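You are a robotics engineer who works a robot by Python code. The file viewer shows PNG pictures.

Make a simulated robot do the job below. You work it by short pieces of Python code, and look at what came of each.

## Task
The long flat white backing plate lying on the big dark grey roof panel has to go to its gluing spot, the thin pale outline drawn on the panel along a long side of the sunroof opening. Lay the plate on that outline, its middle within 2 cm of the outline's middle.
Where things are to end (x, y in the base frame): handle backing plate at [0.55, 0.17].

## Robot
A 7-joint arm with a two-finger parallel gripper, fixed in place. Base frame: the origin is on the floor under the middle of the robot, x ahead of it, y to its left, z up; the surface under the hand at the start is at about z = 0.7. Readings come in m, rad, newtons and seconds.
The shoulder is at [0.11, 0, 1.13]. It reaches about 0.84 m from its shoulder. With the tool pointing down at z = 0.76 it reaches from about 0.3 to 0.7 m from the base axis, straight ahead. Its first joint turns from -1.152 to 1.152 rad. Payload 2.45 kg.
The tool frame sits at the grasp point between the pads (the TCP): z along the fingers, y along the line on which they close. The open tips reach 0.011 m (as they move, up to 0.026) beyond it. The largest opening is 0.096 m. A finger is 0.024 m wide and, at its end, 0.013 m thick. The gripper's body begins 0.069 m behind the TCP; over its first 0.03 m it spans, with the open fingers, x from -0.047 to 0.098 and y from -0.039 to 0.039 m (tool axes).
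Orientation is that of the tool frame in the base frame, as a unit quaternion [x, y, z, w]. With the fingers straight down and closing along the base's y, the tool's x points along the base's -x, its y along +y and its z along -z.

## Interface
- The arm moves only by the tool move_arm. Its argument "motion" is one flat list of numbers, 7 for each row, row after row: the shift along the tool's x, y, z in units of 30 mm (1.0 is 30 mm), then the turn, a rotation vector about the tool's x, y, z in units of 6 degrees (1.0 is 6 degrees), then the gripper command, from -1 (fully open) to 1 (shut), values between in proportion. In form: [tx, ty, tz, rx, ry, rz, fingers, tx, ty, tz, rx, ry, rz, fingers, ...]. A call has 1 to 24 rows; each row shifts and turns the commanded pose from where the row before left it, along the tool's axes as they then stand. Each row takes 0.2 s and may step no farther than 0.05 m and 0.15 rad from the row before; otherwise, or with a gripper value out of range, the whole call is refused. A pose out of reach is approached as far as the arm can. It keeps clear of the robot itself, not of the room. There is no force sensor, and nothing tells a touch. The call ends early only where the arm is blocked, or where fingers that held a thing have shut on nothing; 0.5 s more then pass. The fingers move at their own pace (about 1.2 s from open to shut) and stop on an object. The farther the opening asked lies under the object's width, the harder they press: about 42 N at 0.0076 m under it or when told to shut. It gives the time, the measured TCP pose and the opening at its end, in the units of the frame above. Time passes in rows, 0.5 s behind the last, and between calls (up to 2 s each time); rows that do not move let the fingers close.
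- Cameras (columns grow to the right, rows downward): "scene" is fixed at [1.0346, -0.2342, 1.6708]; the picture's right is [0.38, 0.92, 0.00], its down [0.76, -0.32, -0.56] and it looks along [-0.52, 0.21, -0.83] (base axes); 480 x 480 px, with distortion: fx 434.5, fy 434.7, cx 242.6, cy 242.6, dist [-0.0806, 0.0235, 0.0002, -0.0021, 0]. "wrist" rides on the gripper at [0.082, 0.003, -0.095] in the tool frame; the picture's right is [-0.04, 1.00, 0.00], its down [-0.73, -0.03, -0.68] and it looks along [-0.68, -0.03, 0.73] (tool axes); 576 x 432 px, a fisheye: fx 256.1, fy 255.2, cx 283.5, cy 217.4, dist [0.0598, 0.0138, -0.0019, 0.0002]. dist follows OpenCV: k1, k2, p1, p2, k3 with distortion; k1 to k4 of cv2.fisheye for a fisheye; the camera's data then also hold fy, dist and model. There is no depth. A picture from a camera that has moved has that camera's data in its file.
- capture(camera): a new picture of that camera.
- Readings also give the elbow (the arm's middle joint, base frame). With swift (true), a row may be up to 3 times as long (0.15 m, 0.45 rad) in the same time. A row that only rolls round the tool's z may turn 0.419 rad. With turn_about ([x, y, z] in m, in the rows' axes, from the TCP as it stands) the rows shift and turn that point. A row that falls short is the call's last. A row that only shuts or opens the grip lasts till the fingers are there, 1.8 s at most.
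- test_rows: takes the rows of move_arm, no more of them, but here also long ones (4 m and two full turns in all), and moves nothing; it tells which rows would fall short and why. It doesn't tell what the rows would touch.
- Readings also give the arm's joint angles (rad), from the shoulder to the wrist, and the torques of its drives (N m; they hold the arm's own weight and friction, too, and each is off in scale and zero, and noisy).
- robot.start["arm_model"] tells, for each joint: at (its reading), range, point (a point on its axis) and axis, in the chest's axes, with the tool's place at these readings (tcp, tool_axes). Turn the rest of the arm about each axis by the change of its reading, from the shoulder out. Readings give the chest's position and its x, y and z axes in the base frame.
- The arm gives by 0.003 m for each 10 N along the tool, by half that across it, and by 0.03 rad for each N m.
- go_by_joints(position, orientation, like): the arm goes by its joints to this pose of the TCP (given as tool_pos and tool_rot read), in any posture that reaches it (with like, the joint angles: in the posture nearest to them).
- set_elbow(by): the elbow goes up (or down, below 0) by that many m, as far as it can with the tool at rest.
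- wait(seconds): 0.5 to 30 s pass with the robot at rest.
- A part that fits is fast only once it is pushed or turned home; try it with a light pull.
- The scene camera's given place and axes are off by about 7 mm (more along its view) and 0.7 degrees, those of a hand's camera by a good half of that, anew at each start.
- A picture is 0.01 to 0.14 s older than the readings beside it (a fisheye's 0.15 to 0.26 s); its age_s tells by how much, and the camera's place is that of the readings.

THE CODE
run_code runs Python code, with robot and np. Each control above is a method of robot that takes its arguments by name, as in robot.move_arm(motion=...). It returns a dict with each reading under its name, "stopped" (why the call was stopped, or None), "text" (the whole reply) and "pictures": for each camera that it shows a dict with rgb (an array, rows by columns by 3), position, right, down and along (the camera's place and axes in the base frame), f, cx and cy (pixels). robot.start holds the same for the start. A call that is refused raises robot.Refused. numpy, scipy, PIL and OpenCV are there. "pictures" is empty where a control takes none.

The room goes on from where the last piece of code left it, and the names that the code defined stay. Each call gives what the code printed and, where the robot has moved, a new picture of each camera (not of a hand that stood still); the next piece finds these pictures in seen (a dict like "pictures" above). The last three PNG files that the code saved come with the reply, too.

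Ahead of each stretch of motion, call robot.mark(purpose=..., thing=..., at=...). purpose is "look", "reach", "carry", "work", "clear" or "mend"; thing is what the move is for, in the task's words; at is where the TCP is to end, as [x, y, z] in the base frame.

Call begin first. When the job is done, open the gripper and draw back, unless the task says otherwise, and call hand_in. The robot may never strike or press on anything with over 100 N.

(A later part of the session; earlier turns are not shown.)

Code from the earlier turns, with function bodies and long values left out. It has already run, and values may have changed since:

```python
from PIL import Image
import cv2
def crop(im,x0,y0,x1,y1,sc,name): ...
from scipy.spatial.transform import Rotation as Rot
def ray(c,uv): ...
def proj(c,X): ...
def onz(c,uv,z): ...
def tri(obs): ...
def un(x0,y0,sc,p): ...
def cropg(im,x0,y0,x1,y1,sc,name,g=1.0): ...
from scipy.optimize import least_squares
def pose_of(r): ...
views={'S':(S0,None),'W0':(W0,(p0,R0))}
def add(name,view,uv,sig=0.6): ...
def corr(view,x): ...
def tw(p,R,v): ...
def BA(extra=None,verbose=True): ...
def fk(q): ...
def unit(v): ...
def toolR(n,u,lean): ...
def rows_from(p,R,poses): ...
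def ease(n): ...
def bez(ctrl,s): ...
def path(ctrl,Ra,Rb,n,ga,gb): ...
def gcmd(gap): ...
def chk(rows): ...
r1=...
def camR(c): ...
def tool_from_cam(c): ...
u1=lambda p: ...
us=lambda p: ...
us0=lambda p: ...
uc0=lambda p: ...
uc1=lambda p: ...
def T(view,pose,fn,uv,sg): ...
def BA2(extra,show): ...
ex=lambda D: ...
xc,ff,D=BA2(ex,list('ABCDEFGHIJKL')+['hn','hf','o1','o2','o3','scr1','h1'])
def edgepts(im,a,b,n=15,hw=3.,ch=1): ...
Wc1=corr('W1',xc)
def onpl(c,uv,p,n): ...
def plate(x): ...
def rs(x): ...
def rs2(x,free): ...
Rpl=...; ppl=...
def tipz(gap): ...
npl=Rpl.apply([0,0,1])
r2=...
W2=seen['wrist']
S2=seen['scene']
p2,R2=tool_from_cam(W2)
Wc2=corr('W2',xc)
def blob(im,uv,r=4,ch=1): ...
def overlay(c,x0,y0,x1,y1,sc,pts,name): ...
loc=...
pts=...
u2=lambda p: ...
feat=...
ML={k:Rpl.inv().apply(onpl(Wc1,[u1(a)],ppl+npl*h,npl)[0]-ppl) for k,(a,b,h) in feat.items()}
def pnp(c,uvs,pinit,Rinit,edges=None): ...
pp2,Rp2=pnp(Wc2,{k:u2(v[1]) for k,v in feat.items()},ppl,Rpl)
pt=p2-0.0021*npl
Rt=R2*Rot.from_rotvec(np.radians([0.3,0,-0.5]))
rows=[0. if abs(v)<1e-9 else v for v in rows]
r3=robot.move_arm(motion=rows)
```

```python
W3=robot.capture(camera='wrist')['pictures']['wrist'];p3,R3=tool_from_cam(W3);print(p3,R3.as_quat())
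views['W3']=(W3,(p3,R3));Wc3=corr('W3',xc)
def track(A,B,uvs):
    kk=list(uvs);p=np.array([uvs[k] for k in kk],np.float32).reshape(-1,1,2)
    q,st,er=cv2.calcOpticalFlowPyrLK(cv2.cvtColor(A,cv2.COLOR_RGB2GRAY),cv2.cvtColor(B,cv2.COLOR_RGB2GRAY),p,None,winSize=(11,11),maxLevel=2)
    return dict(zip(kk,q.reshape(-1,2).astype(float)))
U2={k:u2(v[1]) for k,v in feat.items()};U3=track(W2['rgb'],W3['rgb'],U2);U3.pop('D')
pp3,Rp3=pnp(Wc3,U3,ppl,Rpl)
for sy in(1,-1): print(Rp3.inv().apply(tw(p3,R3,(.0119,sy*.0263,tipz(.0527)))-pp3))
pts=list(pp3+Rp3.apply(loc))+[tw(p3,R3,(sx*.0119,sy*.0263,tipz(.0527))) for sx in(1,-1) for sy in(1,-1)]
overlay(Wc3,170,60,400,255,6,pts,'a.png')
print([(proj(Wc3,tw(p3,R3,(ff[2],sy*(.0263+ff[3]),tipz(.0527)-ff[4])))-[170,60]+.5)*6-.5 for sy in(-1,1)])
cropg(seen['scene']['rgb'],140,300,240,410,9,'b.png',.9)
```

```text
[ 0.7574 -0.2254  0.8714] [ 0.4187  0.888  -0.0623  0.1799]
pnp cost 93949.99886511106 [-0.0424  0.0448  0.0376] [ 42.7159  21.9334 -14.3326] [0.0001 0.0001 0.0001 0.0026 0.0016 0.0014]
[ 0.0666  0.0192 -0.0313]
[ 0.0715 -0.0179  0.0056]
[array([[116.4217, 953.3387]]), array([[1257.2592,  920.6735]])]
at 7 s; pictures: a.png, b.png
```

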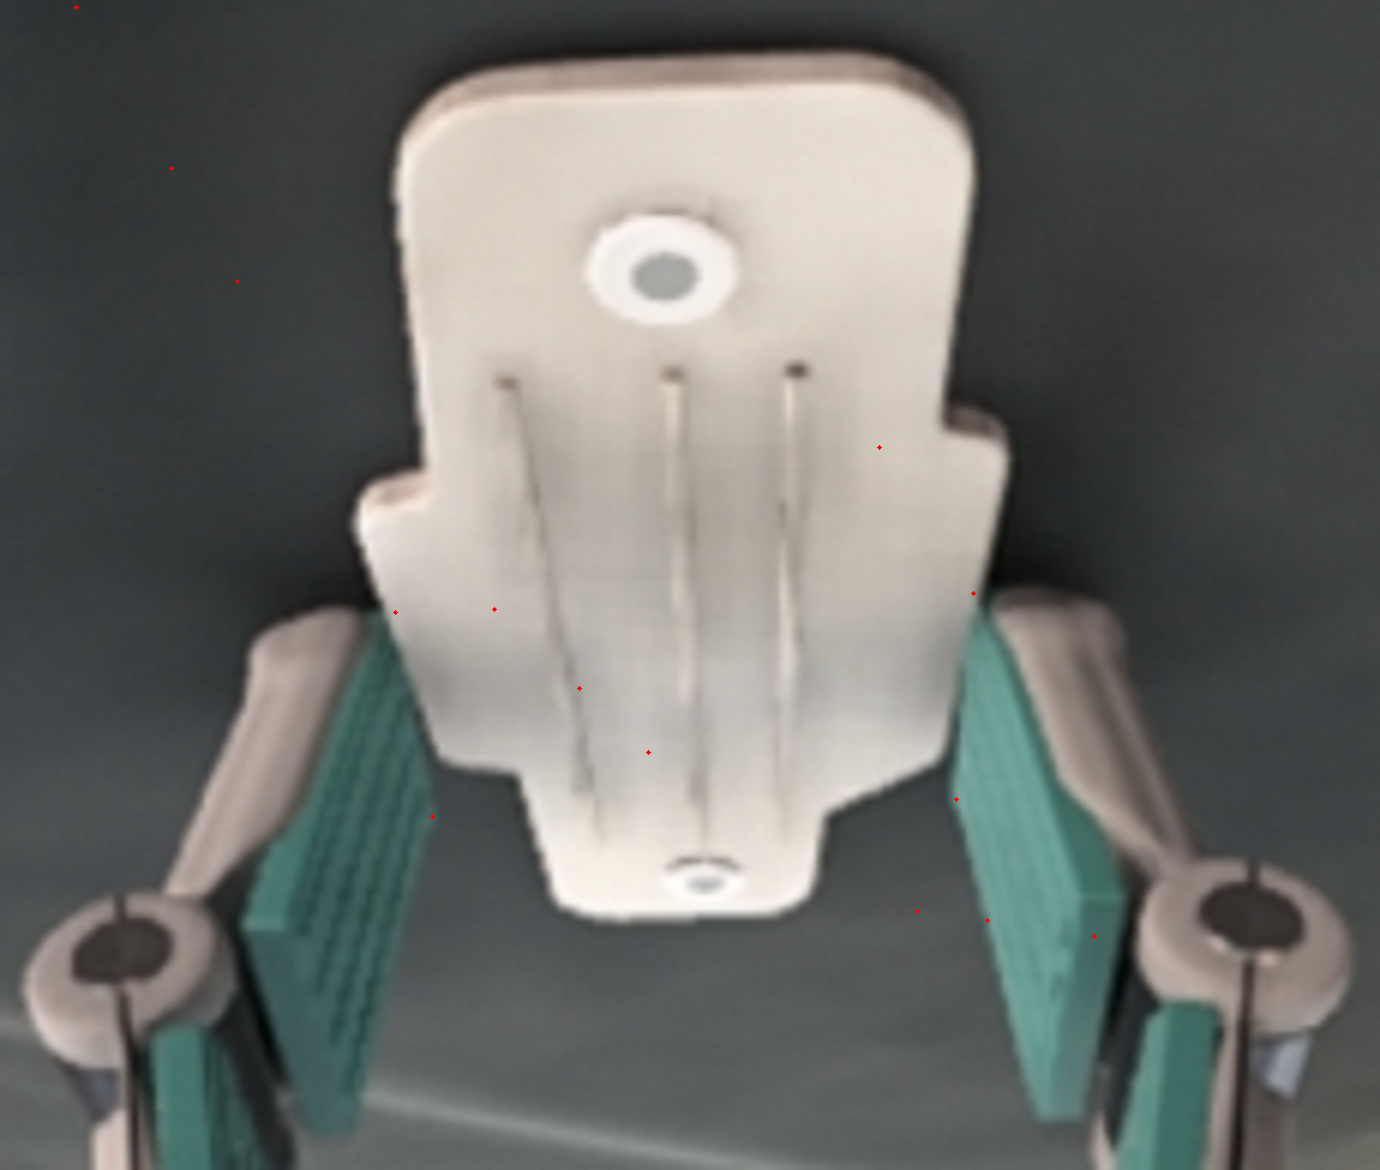

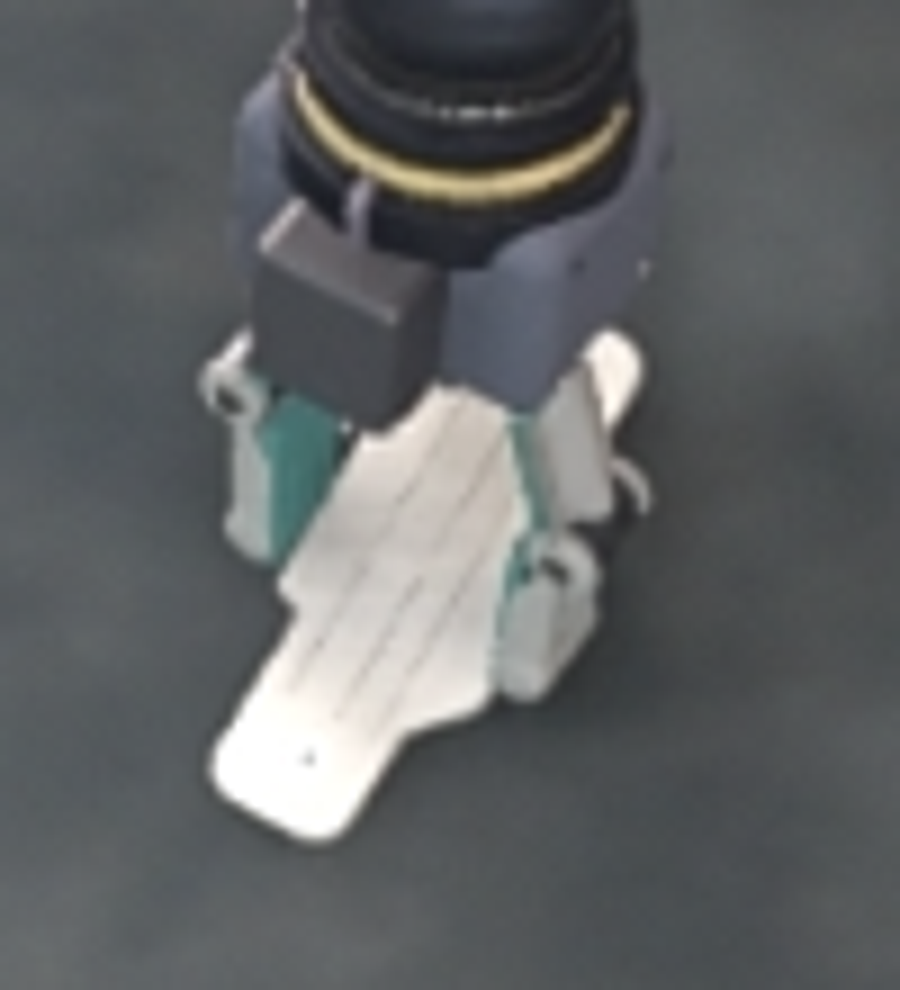

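```python
u3=lambda p:un(170,60,6,p)
U3={k:u3(v) for k,v in {'hn':(665,276),'hf':(705,883),'ra':(507,382),'rb':(672,373),'rc':(796,370),'J':(429,503),'L':(943,429),'K':(520,773),'E':(826,815),'D':(944,758)}.items()}
pp3,Rp3=pnp(Wc3,U3,ppl,Rpl)
for sy in(1,-1): print(Rp3.inv().apply(tw(p3,R3,(.0119,sy*.0263,tipz(.0527)))-pp3))
G=gcmd(.046)
pl=pt+np.array([-.018,.008,.045])
rows=rows_from(pt,Rt,path([pt,pt+npl*.022,pl],Rt,Rt,5,G,G));chk(rows)
robot.mark(purpose='carry',thing='white backing plate',at=[0.547,0.171,0.887])
r4=robot.move_arm(motion=rows);print(r4['text']);print(pl,Rt.as_quat())
```

```text
pnp cost 1.1156080493772766 [ 0.001   0.0006 -0.0004] [-0.3788 -0.2163  0.6791] [0.0004 0.0005 0.0005 0.0093 0.0048 0.0024]
[-0.0044  0.0259 -0.0027]
[-0.0045 -0.0267 -0.0029]
5 rows, max step 0.014540199723525203 max turn 0.0
t: 8.2
tool_pos: [0.7385, -0.2175, 0.9148]
tool_rot: [0.42, 0.888, -0.064, 0.177]
finger_gap: 0.0527
joint angles: [0.169, 1.229, -0.293, 0.791, 0.108, 0.81, 0.599]
joint torques: [0.24, -14.89, -1.67, -3.91, -0.25, -0.3, 0.04]
elbow: [0.4171, -0.0565, 1.2116]
joints allow a turn about the tool's z of: [2.618, -4.014]
chest position: [0.1094, 0.0002, 1.1307]
chest axes: [[1.0, 0.0, 0.0], [0.0, 1.0, 0.0], [0.0, 0.0, 1.0]]
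[ 0.739  -0.2189  0.9147] [ 0.4165  0.8892 -0.0627  0.1785]
at 8 s; pictures: scene, wrist
```

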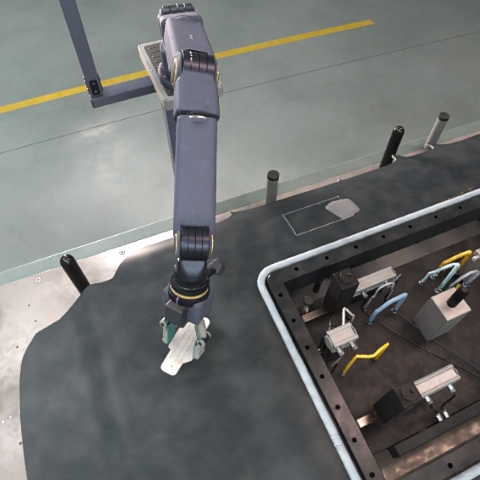

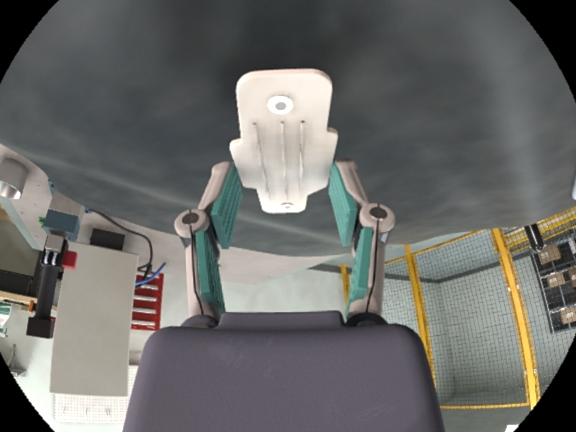

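```python
ptp=R3.inv().apply(pp3+Rp3.apply([0.0002,-0.0004,0])-p3);Rtp=R3.inv()*Rp3
Sc=corr('S',xc);o4=onz(Sc,[un(260,170,8,(293,524))],D['o3'][2]+.0005)[0]
cd=(D['o1']+D['o2']+D['o3']+o4)/4+[0,0,.001];nd=unit([-.167,0,1]);ud=np.array([0,-1.,0])
def tool_for(c,n,u):
    u=unit(u-n*(n@u));Rp=Rot.from_matrix(np.stack([u,np.cross(n,u),n],1));R=Rp*Rtp.inv()
    return c+n*.0035-R.apply(ptp),R
pd,Rd=tool_for(cd,nd,ud);ph=pd+nd*.032
print(cd,pd,ph)
ps=path([pl,[.66,-.2,.965],[.5,-.16,.96],[.535,.16,.985],ph],Rt,Rd,20,G,G)
print(np.array([p for p,_,_ in ps]))
rows=rows_from(pl,Rt,ps);chk(rows)
tr=robot.test_rows(motion=rows_from(pl,Rt,ps+[(pd,Rd,G)]))['text'];print(tr)
if 'every row' in tr:
    robot.mark(purpose='carry',thing='white backing plate',at=[float(v) for v in pd])
    r5=robot.move_arm(motion=rows);print(r5['text']);print(ph,Rd.as_quat())
```

```text
[0.5511 0.1669 0.8616] [0.5465 0.1708 0.8887] [0.5412 0.1708 0.9203]
[[ 0.7367 -0.2183  0.9161]
 [ 0.7298 -0.2166  0.92  ]
 [ 0.7183 -0.2136  0.9257]
 [ 0.7021 -0.2086  0.9324]
 [ 0.6817 -0.2005  0.9392]
 [ 0.6581 -0.1881  0.9457]
 [ 0.6329 -0.1697  0.9514]
 [ 0.608  -0.1444  0.9561]
 [ 0.5853 -0.1119  0.9598]
 [ 0.5663 -0.073   0.9622]
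 [ 0.5519 -0.0296  0.9631]
 [ 0.5424  0.0155  0.9624]
 [ 0.5374  0.0587  0.9599]
 [ 0.5357  0.0968  0.9555]
 [ 0.5362  0.1272  0.9493]
 [ 0.5377  0.1488  0.9419]
 [ 0.5393  0.1618  0.9341]
 [ 0.5404  0.1681  0.9271]
 [ 0.541   0.1703  0.9221]
 [ 0.5412  0.1708  0.9203]]
20 rows, max step 0.04603770004016509 max turn 0.05404572914912592
every row is in reach
t: 12.5
tool_pos: [0.5432, 0.1728, 0.918]
tool_rot: [0.701, 0.674, -0.096, 0.211]
finger_gap: 0.0527
joint angles: [-0.956, 0.949, -0.565, 1.564, -0.002, 0.826, 2.187]
joint torques: [0.54, -11.28, -3.64, -2.48, -0.59, 0.04, 0.01]
elbow: [0.2801, 0.2197, 1.2999]
joints allow a turn about the tool's z of: [1.047, -5.934]
chest position: [0.1094, 0.0002, 1.1307]
chest axes: [[1.0, 0.0, 0.0], [0.0, 1.0, 0.0], [0.0, 0.0, 1.0]]
[0.5412 0.1708 0.9203] [-0.7017 -0.6746  0.0929 -0.2096]
at 13 s; pictures: scene, wrist
```

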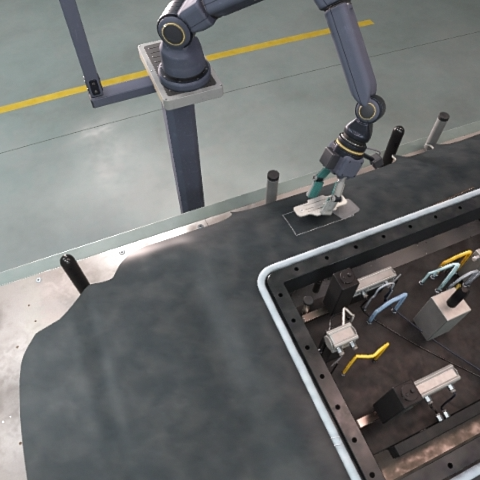

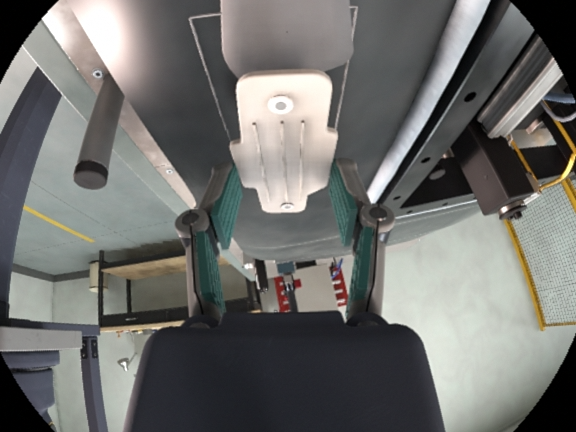

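```python
W5=robot.capture(camera='wrist')['pictures']['wrist'];S5=seen['scene'];p5,R5=tool_from_cam(W5);print(p5,R5.as_quat())
views['W5']=(W5,(p5,R5));Wc5=corr('W5',xc)
pts=[D[k] for k in('o1','o2','o3','g1','g2','g3','g4','g5')]+[o4]
overlay(Wc5,175,0,385,150,7,pts,'a.png')
overlay(Wc5,360,60,520,240,6,[D['h1'],D['k1'],D['k2'],D['fc'],D['disc'],(2*D['h1']+D['h4'])/3,(D['h1']+2*D['h4'])/3],'b.png')
cropg(S5['rgb'],260,110,420,250,7,'c.png',.9)
print(proj(Wc5,[D['post'],D['scr3'],D['tip']]))
```

```text
[0.542  0.1717 0.9179] [ 0.7003  0.6753 -0.095   0.2111]
[[ 88.4474 176.8954]
 [169.6394 170.5494]
 [193.3109 204.2888]]
at 13 s; pictures: a.png, b.png, c.png
```

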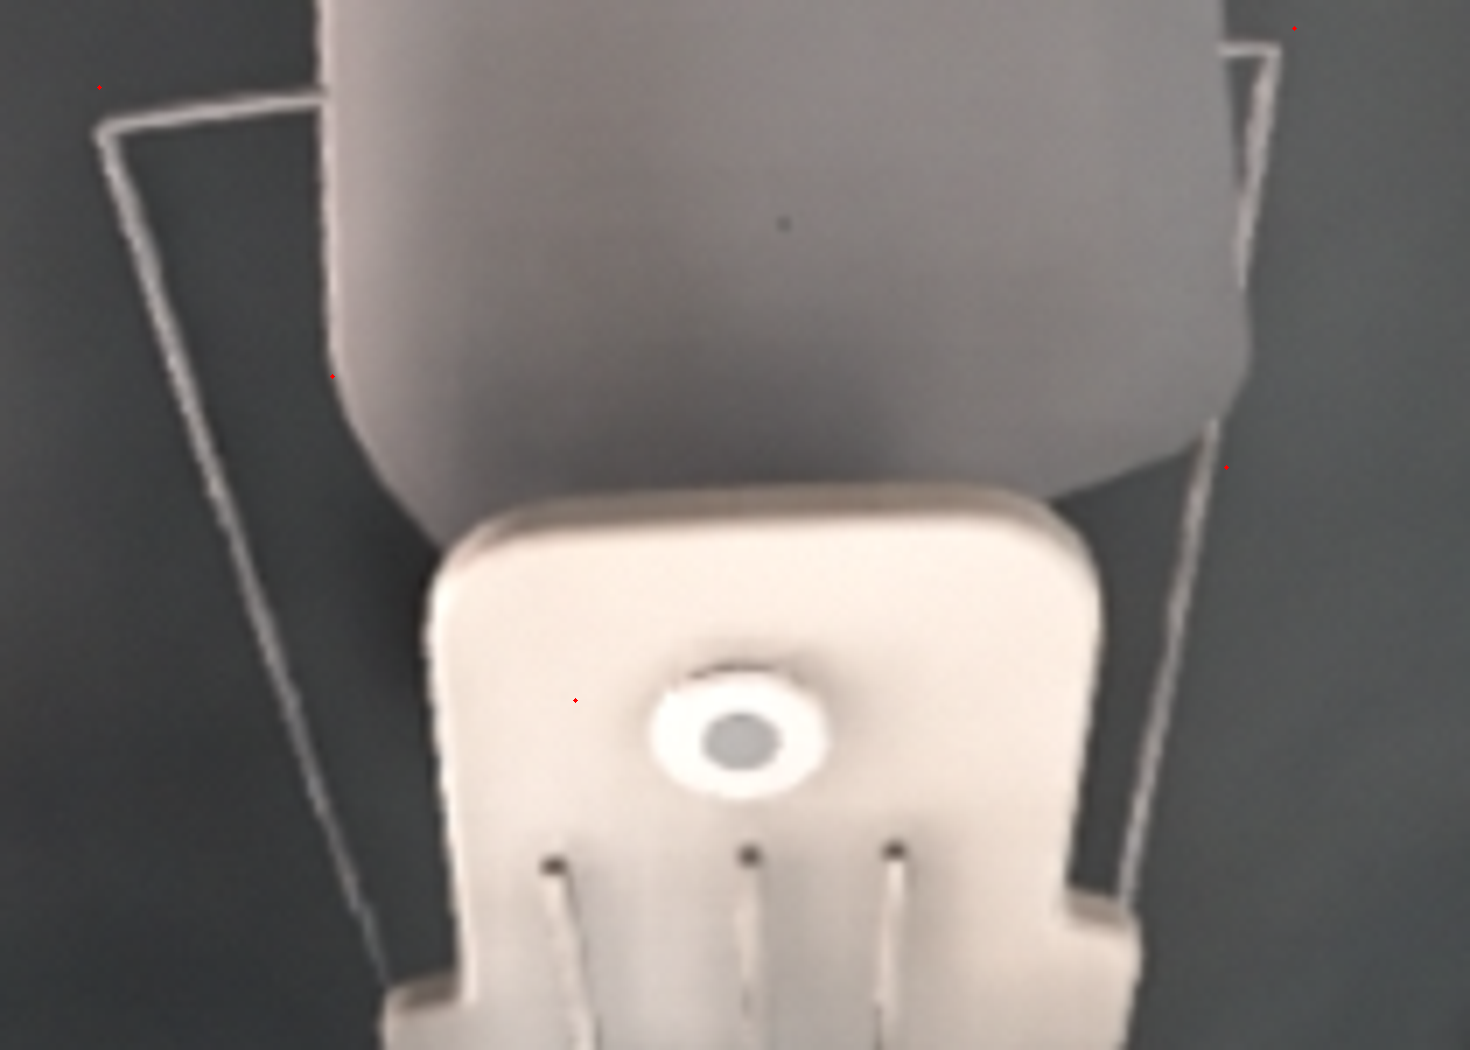

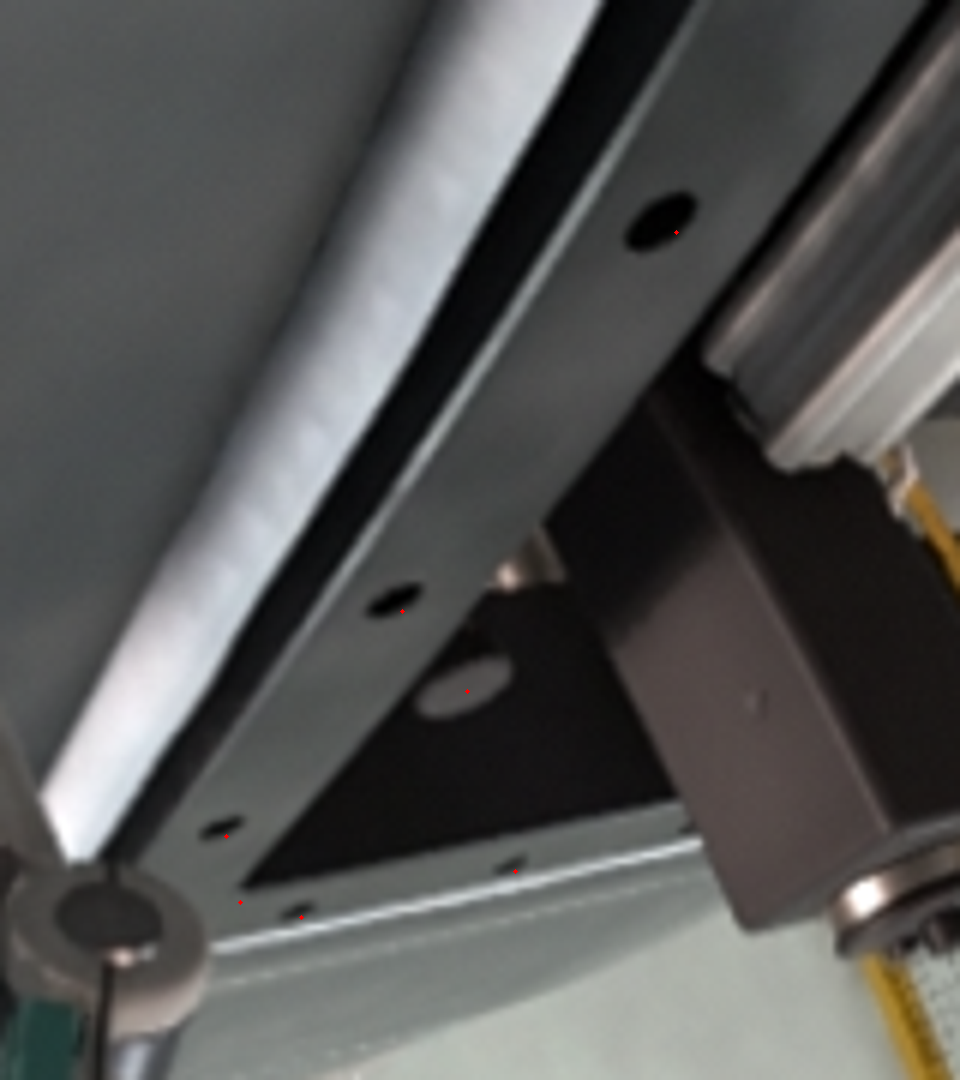

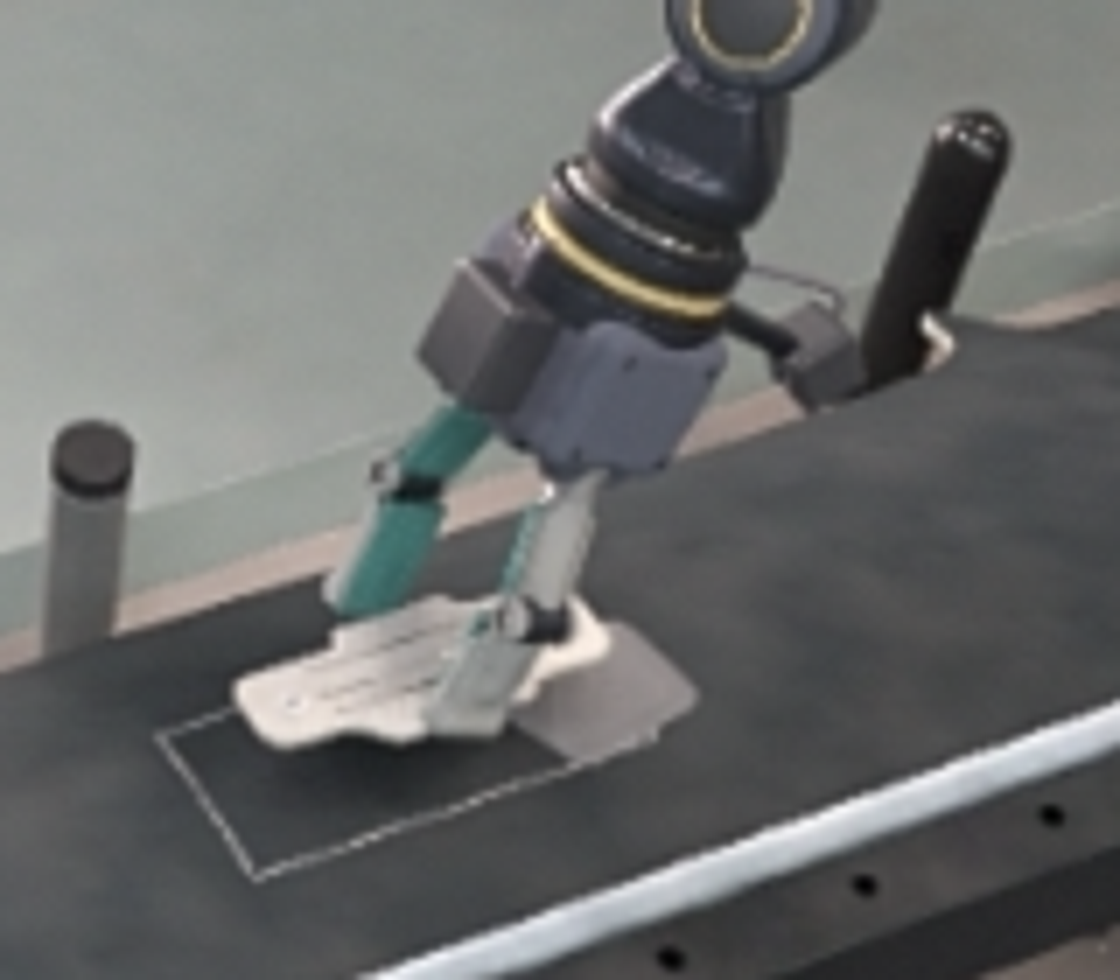

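```python
u5=lambda p:un(175,0,7,p);u5b=lambda p:un(360,60,6,p)
add('o2','W5',u5((103,131)),1.);add('o3','W5',u5((1271,50)),1.)
for k,p in{'h1':(222,828),'k1':(298,912),'k2':(511,866),'disc':(464,687),'h2':(393,601),'h3':(661,222)}.items(): add(k,'W5',u5b(p),.7)
add('h2','S',un(250,185,6,(460,436)),.4);add('h3','S',un(250,185,6,(634,371)),.4)
add('g4','W5',u5((1205,440)),2.5);add('g5','W5',u5((338,390)),2.5)
T('S',(p5,R5),lambda f:R3.inv().apply(pp3+Rp3.apply(ML['hf'])-p3),un(260,110,7,(293,703)),.5)
xc2,ff2,D2=BA2(ex,['o1','o2','o3','g1','g2','g3','g4','g5','h1','h2','h3','hn','hf','scr1'])
cs={v:corr(v,xc2) for v in('S','W0','W5')}
sl=(D2['o3'][2]-D2['o2'][2])/(D2['o3'][0]-D2['o2'][0]);print(sl)
gx,gy=np.meshgrid(np.arange(.50,.60,.00022),np.arange(.08,.28,.00022))
X=np.c_[gx.ravel(),gy.ravel(),D2['o2'][2]+sl*(gx.ravel()-D2['o2'][0])]
ims=[]
for c in cs.values():
    uv=proj(c,X).astype(np.float32).reshape(*gx.shape,2);ims.append(cv2.remap(c['rgb'],uv[...,0],uv[...,1],cv2.INTER_CUBIC))
Image.fromarray(np.hstack(ims)).save('a.png')
```

```text
cost 15.841220578835955 
cams [ 0.0072 -0.0012 -0.0016  0.0004 -0.0211 -0.0014 -0.0001 -0.0004 -0.0027
  0.0041 -0.0002  0.0008] 
f [0.0119 0.0189 0.012  0.0136 0.0454] 
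sd [0.0038 0.0024 0.0032 0.0027 0.0049 0.0016 0.0004 0.0002 0.0005 0.0014
 0.0018 0.0013 0.0002 0.0003 0.0014 0.0011 0.0014]
o1 [0.5155 0.0911 0.8549] [0.0008 0.001  0.0014] {'S': 0.1, 'W0': 0.1}
o2 [0.5153 0.2405 0.8552] [0.0005 0.0007 0.0011] {'S': 0.5, 'W0': 0.5, 'W5': 0.4}
o3 [0.5843 0.2412 0.8664] [0.0007 0.0007 0.0011] {'S': 0.7, 'W0': 0.3, 'W5': 0.2}
g1 [0.5374 0.191  0.8618] [0.0016 0.0022 0.0025] {'S': 0.2, 'W0': 0.1}
g2 [0.5334 0.2606 0.8561] [0.0017 0.0026 0.0027] {'S': 0.4, 'W0': 0.3}
g3 [0.5765 0.2628 0.8665] [0.0017 0.0025 0.0025] {'S': 0.2, 'W0': 0.2}
g4 [0.5849 0.211  0.8656] [0.0012 0.0013 0.0016] {'S': 0.7, 'W0': 0.7, 'W5': 0.9}
g5 [0.5254 0.2197 0.8576] [0.001  0.0012 0.0015] {'S': 0.3, 'W0': 0.3, 'W5': 0.7}
scr1 [ 0.3656 -0.291   0.6986] [0.0012 0.0015 0.0024] {'S': 0.2, 'W0': 0.1}
h1 [0.6686 0.0483 0.8767] [0.0006 0.0007 0.0008] {'S': 0.1, 'W0': 0.2, 'W5': 0.7}
hn [ 0.729  -0.1907  0.851 ] [0.0004 0.0005 0.001 ] {'W1': 0.3, 'S': 0.3}
hf [ 0.7901 -0.2647  0.8456] [0.0006 0.0007 0.0008] {'W1': 0.2, 'S': 0.1}
h2 [0.6681 0.1211 0.876 ] [0.0007 0.0009 0.0007] {'W5': 0.0, 'S': 0.0}
h3 [0.668  0.1935 0.8763] [0.0008 0.0008 0.0007] {'W5': 0.0, 'S': 0.0}
[('W0', [-0.1, -0.2]), ('W1', [0.7, -0.4]), ('W0', [1.0, 0.0]), ('W1', [0.6, 0.0]), ('W0', [0.0, 0.2]), ('W1', [0.3, 0.0]), ('W0', [-0.1, 0.2]), ('W1', [-0.1, -0.1]), ('W0', [-0.1, -0.0]), ('W1', [-0.0, -0.1]), ('W0', [-0.2, -0.0]), ('W1', [0.0, 0.1]), ('S', [0.3, -0.6]), ('S', [0.2, -0.2]), ('S', [0.1, -0.0]), ('S', [0.3, -0.6]), ('S', [0.5, 0.8]), ('S', [0.1, -0.3]), ('S', [-0.4, -0.0])]
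0.16153341998826445
at 13 s; pictures: a.png
```

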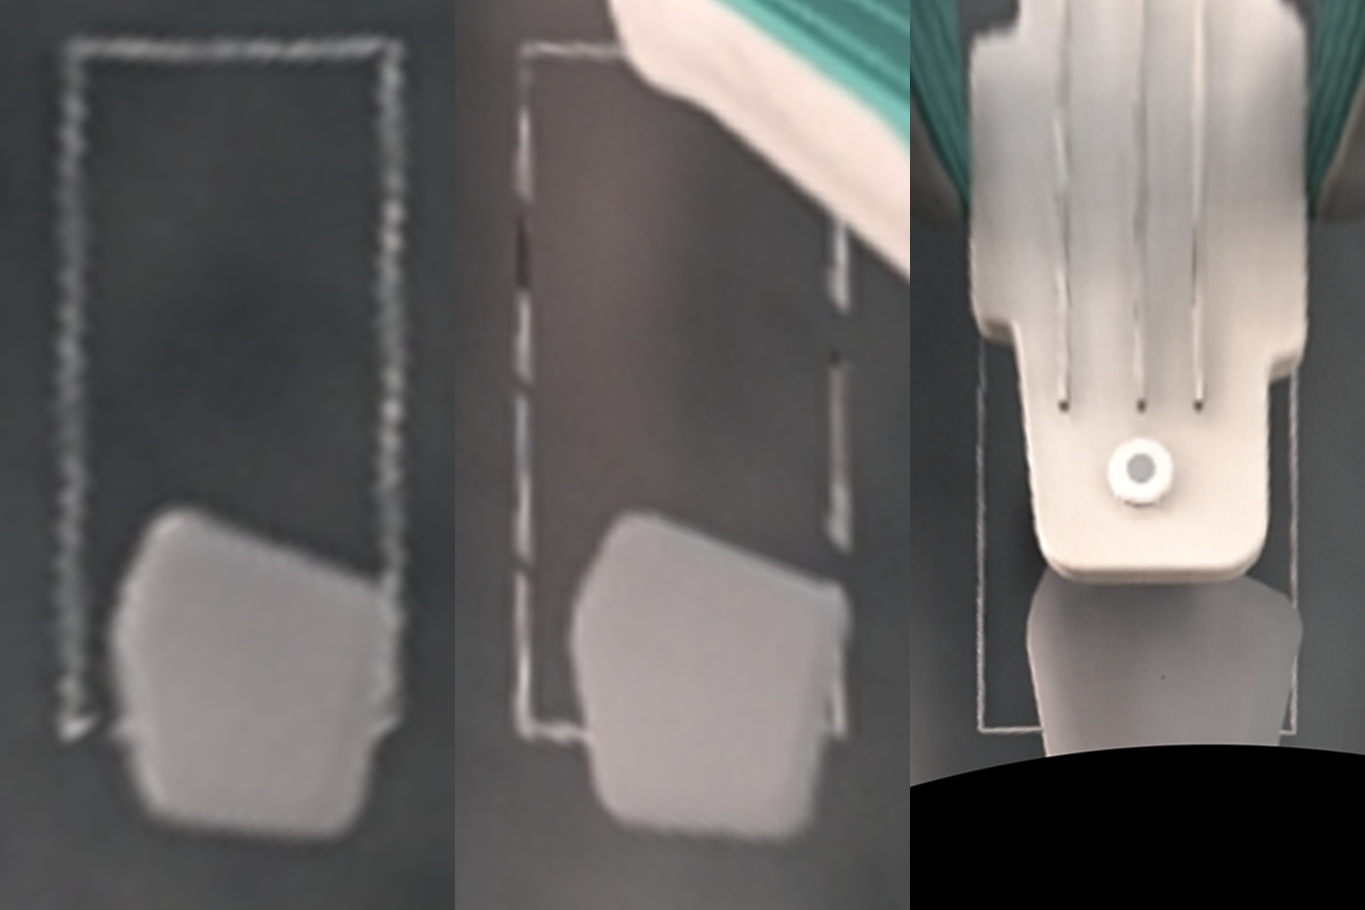

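```python
o4=onz(cs['S'],[un(260,170,8,(293,524))],D2['o3'][2])[0]
cd=(D2['o1']+D2['o2']+D2['o3']+o4)/4;nd=unit([-.163,0,1])
# plate in the hand, with the refined camera
U5={k:u5(v) for k,v in {'hn':(741,742),'ra':(554,866),'rb':(749,855),'rc':(894,850)}.items()}
print({k:(np.array(U5[k])-U3[k]).round(1) for k in U5})
pq,Rq=pnp(cs['W5'],U3,p5+R5.apply(ptp),R5*Rtp)
ptp=R5.inv().apply(pq+Rq.apply([0.0002,-0.0004,0])-p5);Rtp=R5.inv()*Rq
pd,Rd=tool_for(cd+[0,0,.0003],nd,ud);print(cd,pd,np.degrees((R5.inv()*Rd).as_rotvec()))
rows=rows_from(p5,R5,path([p5,pd+nd*.01,pd],R5,Rd,6,G,G));chk(rows)
robot.mark(purpose='carry',thing='white backing plate',at=[float(v) for v in pd])
r6=robot.move_arm(motion=rows);print(r6['text']);print(pd,Rd.as_quat())
```

```text
{'hn': array([ 0., -0.]), 'ra': array([-0.4,  0. ]), 'rb': array([-0., -0.]), 'rc': array([ 0. , -0.2])}
pnp cost 1.1151979273231531 [0.0004 0.0004 0.0002] [-0.0527  0.1834 -0.0615] [0.0001 0.0006 0.0005 0.0093 0.0048 0.0024]
[0.5504 0.1658 0.8607] [0.546  0.1696 0.888 ] [0.1277 0.1009 0.0698]
6 rows, max step 0.007879521553320409 max turn 0.0007441358945175701
t: 13.9
tool_pos: [0.5471, 0.1697, 0.8919]
tool_rot: [0.703, 0.673, -0.095, 0.21]
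finger_gap: 0.0527
joint angles: [-0.935, 1.016, -0.55, 1.543, 0.016, 0.784, 2.196]
joint torques: [1.08, -8.95, -2.49, -2.18, 0.13, -0.22, 0.19]
elbow: [0.2898, 0.2211, 1.2814]
joints allow a turn about the tool's z of: [1.047, -5.934]
chest position: [0.1093, 0.0002, 1.1307]
chest axes: [[1.0, 0.0, 0.0001], [0.0, 1.0, 0.0], [-0.0001, 0.0, 1.0]]
[0.546  0.1696 0.888 ] [-0.701  -0.6749  0.095  -0.2098]
at 14 s; pictures: scene, wrist
```

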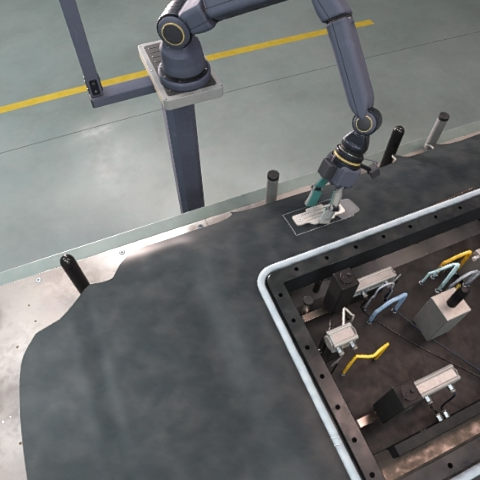

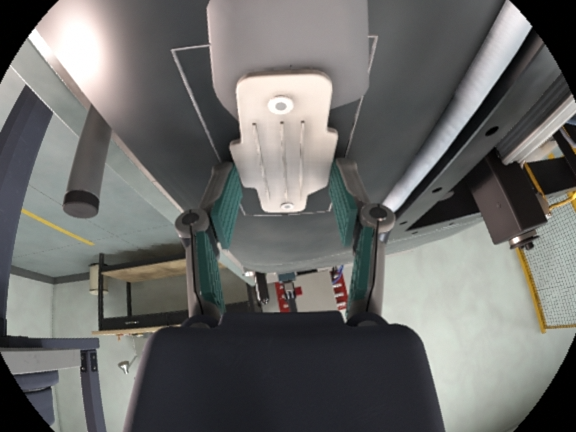

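```python
W6=robot.capture(camera='wrist')['pictures']['wrist'];S6=seen['scene'];p6,R6=tool_from_cam(W6);print(p6,R6.as_quat())
views['W6']=(W6,(p6,R6));Wc6=corr('W6',xc2)
overlay(Wc6,160,20,400,235,5,[D2[k] for k in('o1','o2','o3')]+[o4],'a.png')
cropg(S6['rgb'],260,150,390,250,8,'c.png',.9)
print('plate top',p6+R6.apply(ptp),(p6+R6.apply(ptp)-cd)@nd)
for r in(r1,r2,r3,r4,r5,r6): print(fk(r['joint angles'])[0],r['tool_pos'])
def force(ra,rb):
    p,R,pts,ax=fk(rb['joint angles']);tip=p+R.apply([.012,0,.024])
    J=np.cross(ax,tip-pts);dt=np.array(rb['joint torques'])-ra['joint torques']
    return np.linalg.lstsq(J,-dt,rcond=None)[0]
print(force(r2,r3),force(r5,r6))
```

```text
[0.546  0.1714 0.8907] [ 0.7025  0.6735 -0.0939  0.2097]
plate top [0.5499 0.1676 0.8672] 0.006484295345352919
[ 0.74   -0.2137  0.9159] [0.7407, -0.2137, 0.9154]
[ 0.7565 -0.2268  0.8726] [0.7575, -0.2268, 0.8721]
[ 0.7575 -0.2258  0.8732] [0.7586, -0.225, 0.8731]
[ 0.7371 -0.2182  0.9159] [0.7385, -0.2175, 0.9148]
[0.5417 0.1728 0.919 ] [0.5432, 0.1728, 0.918]
[0.5454 0.17   0.8908] [0.5471, 0.1697, 0.8919]
[-2.2915  0.5155  5.9729] [-1.7642 -0.1389  6.7499]
at 14 s; pictures: a.png, c.png
```

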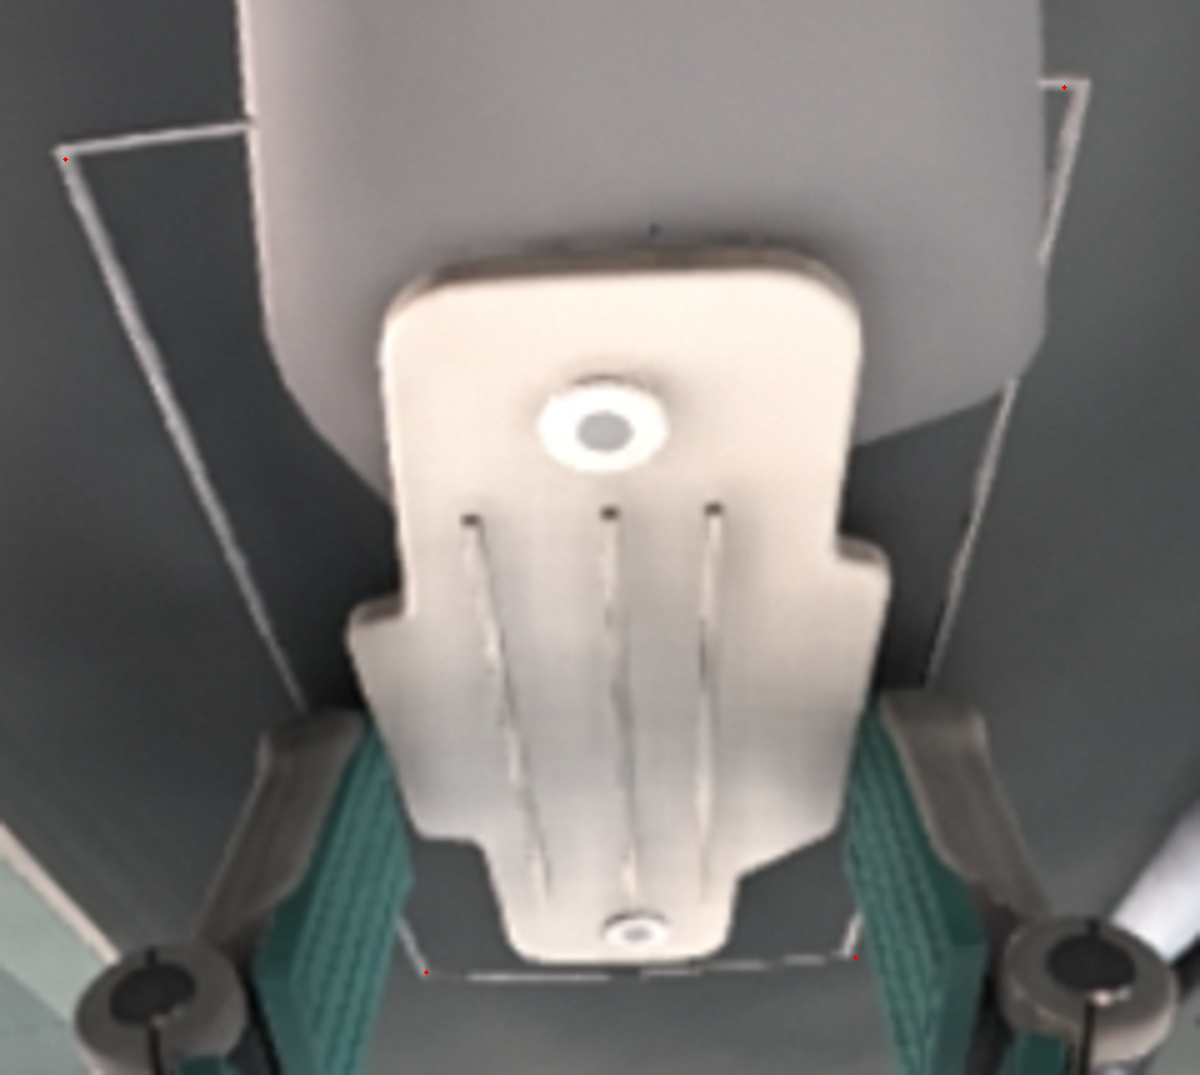

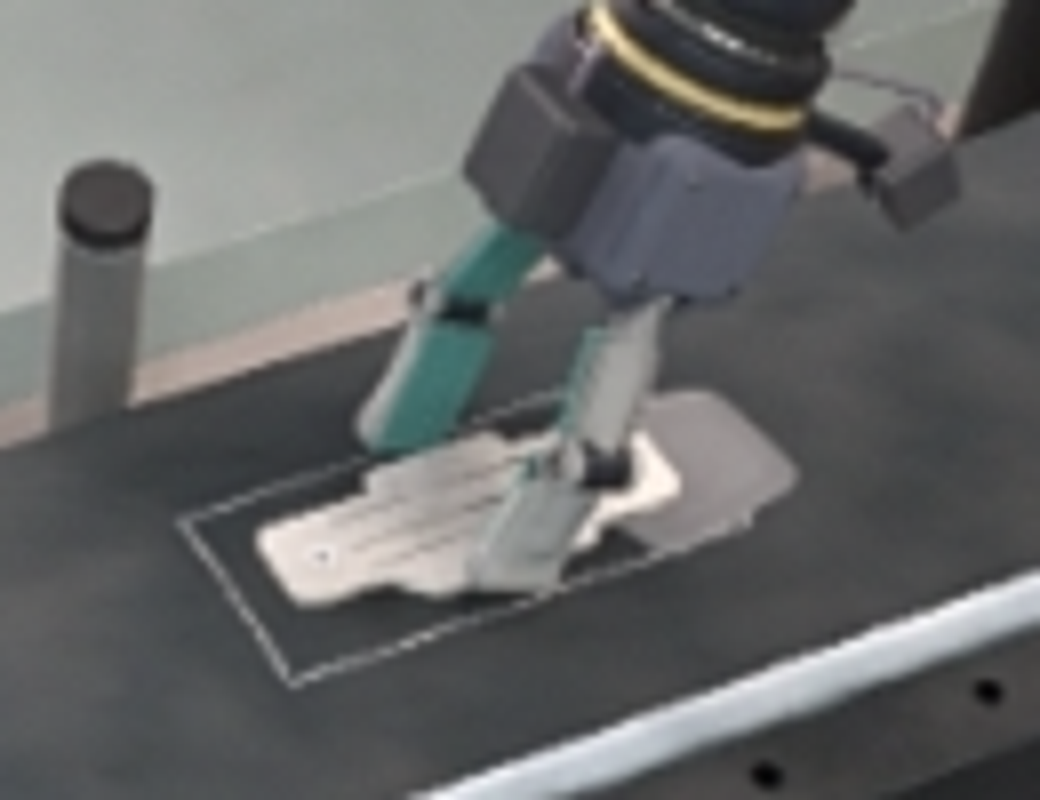

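```python
pu=pd+np.array([-.04,.03,.13])
rows=[0,0,0,0,0,0,gcmd(.07)]+rows_from(pd,Rd,path([pd,pd+nd*.06,pu],Rd,Rd,8,gcmd(.07),-1));chk(rows)
rows=[max(v,-1.) if i%7==6 else v for i,v in enumerate(rows)]
robot.mark(purpose='clear',thing='white backing plate',at=[float(v) for v in pu])
r7=robot.move_arm(motion=rows);print(r7['text'])
```

```text
9 rows, max step 0.026373456092049163 max turn 0.0
t: 16.8
tool_pos: [0.5078, 0.2, 1.0173]
tool_rot: [0.702, 0.674, -0.095, 0.209]
finger_gap: 0.0952
joint angles: [-0.944, 0.675, -0.394, 1.587, -0.23, 1.063, 2.353]
joint torques: [1.04, -9.83, -2.21, -3.33, -0.57, 0.26, -0.04]
elbow: [0.2501, 0.1729, 1.3656]
joints allow a turn about the tool's z of: [0.698, -5.934]
chest position: [0.1094, 0.0002, 1.1307]
chest axes: [[1.0, 0.0, 0.0], [0.0, 1.0, 0.0], [0.0, 0.0, 1.0]]
at 17 s; pictures: scene, wrist
```

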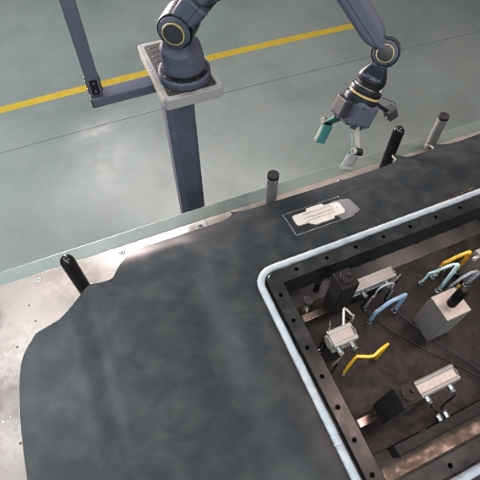

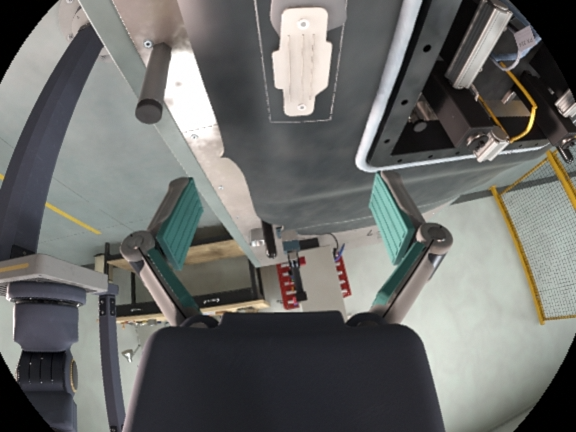

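```python
Wa=seen['wrist'];Wb=robot.capture(camera='wrist')['pictures']['wrist'];S7=robot.capture(camera='scene')['pictures']['scene']
gx,gy=np.meshgrid(np.arange(.50,.60,.00022),np.arange(.08,.28,.00022))
X=np.c_[gx.ravel(),gy.ravel(),D2['o2'][2]+sl*(gx.ravel()-D2['o2'][0])+.005]
ims=[]
for nm,c in(('wa',Wa),('wb',Wb),('s',S7)):
    if nm=='s': cc=dict(cs['S']);cc['rgb']=c['rgb']
    else: views['T']=(c,tool_from_cam(c));cc=corr('T',xc2)
    uv=proj(cc,X).astype(np.float32).reshape(*gx.shape,2);im=cv2.remap(cc['rgb'],uv[...,0],uv[...,1],cv2.INTER_CUBIC);ims.append(im)
    m=cv2.morphologyEx((im[...,0]>195).astype(np.uint8),cv2.MORPH_CLOSE,np.ones((15,15)));m=cv2.morphologyEx(m,cv2.MORPH_OPEN,np.ones((21,21)))>0
    mid=np.array([(gx[m].min()+gx[m].max())/2,(gy[m].min()+gy[m].max())/2]);print(nm,mid,np.ptp(gx[m]),np.ptp(gy[m]),'off',np.linalg.norm(mid-cd[:2]))
Image.fromarray(np.hstack(ims)).save('a.png')
```

```text
wa [0.5497 0.1662] 0.051479999999999526 0.12319999999999888 off 0.0008222003662397805
wb [0.5497 0.1663] 0.05103999999999953 0.12253999999999889 off 0.0008820028272009846
s [0.5508 0.1662] 0.0541199999999995 0.12363999999999888 off 0.0005620595572400723
at 17 s; pictures: a.png
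```

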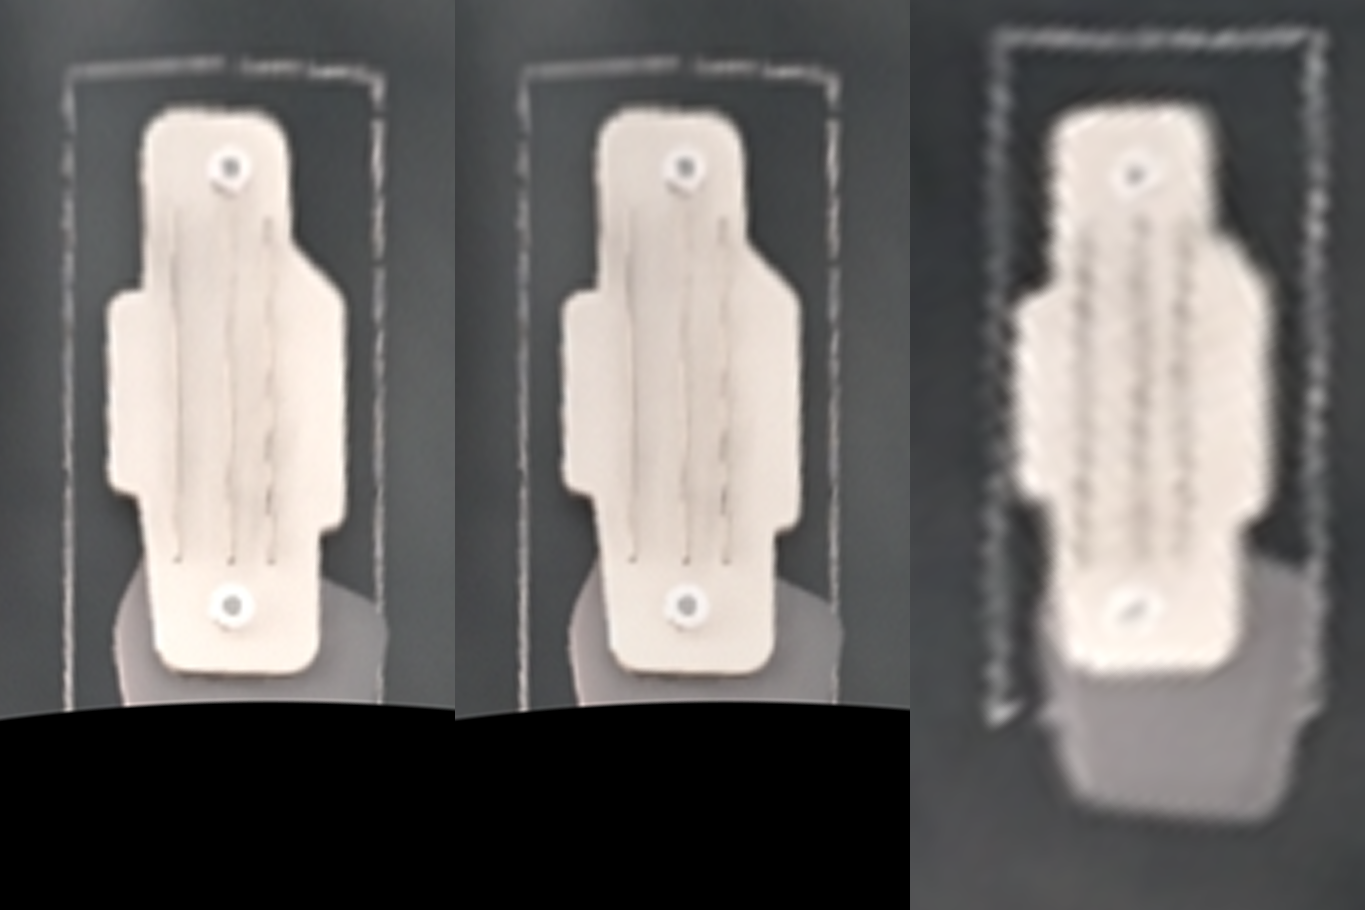

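Request:
hand_in()

```text
Handed in.
```

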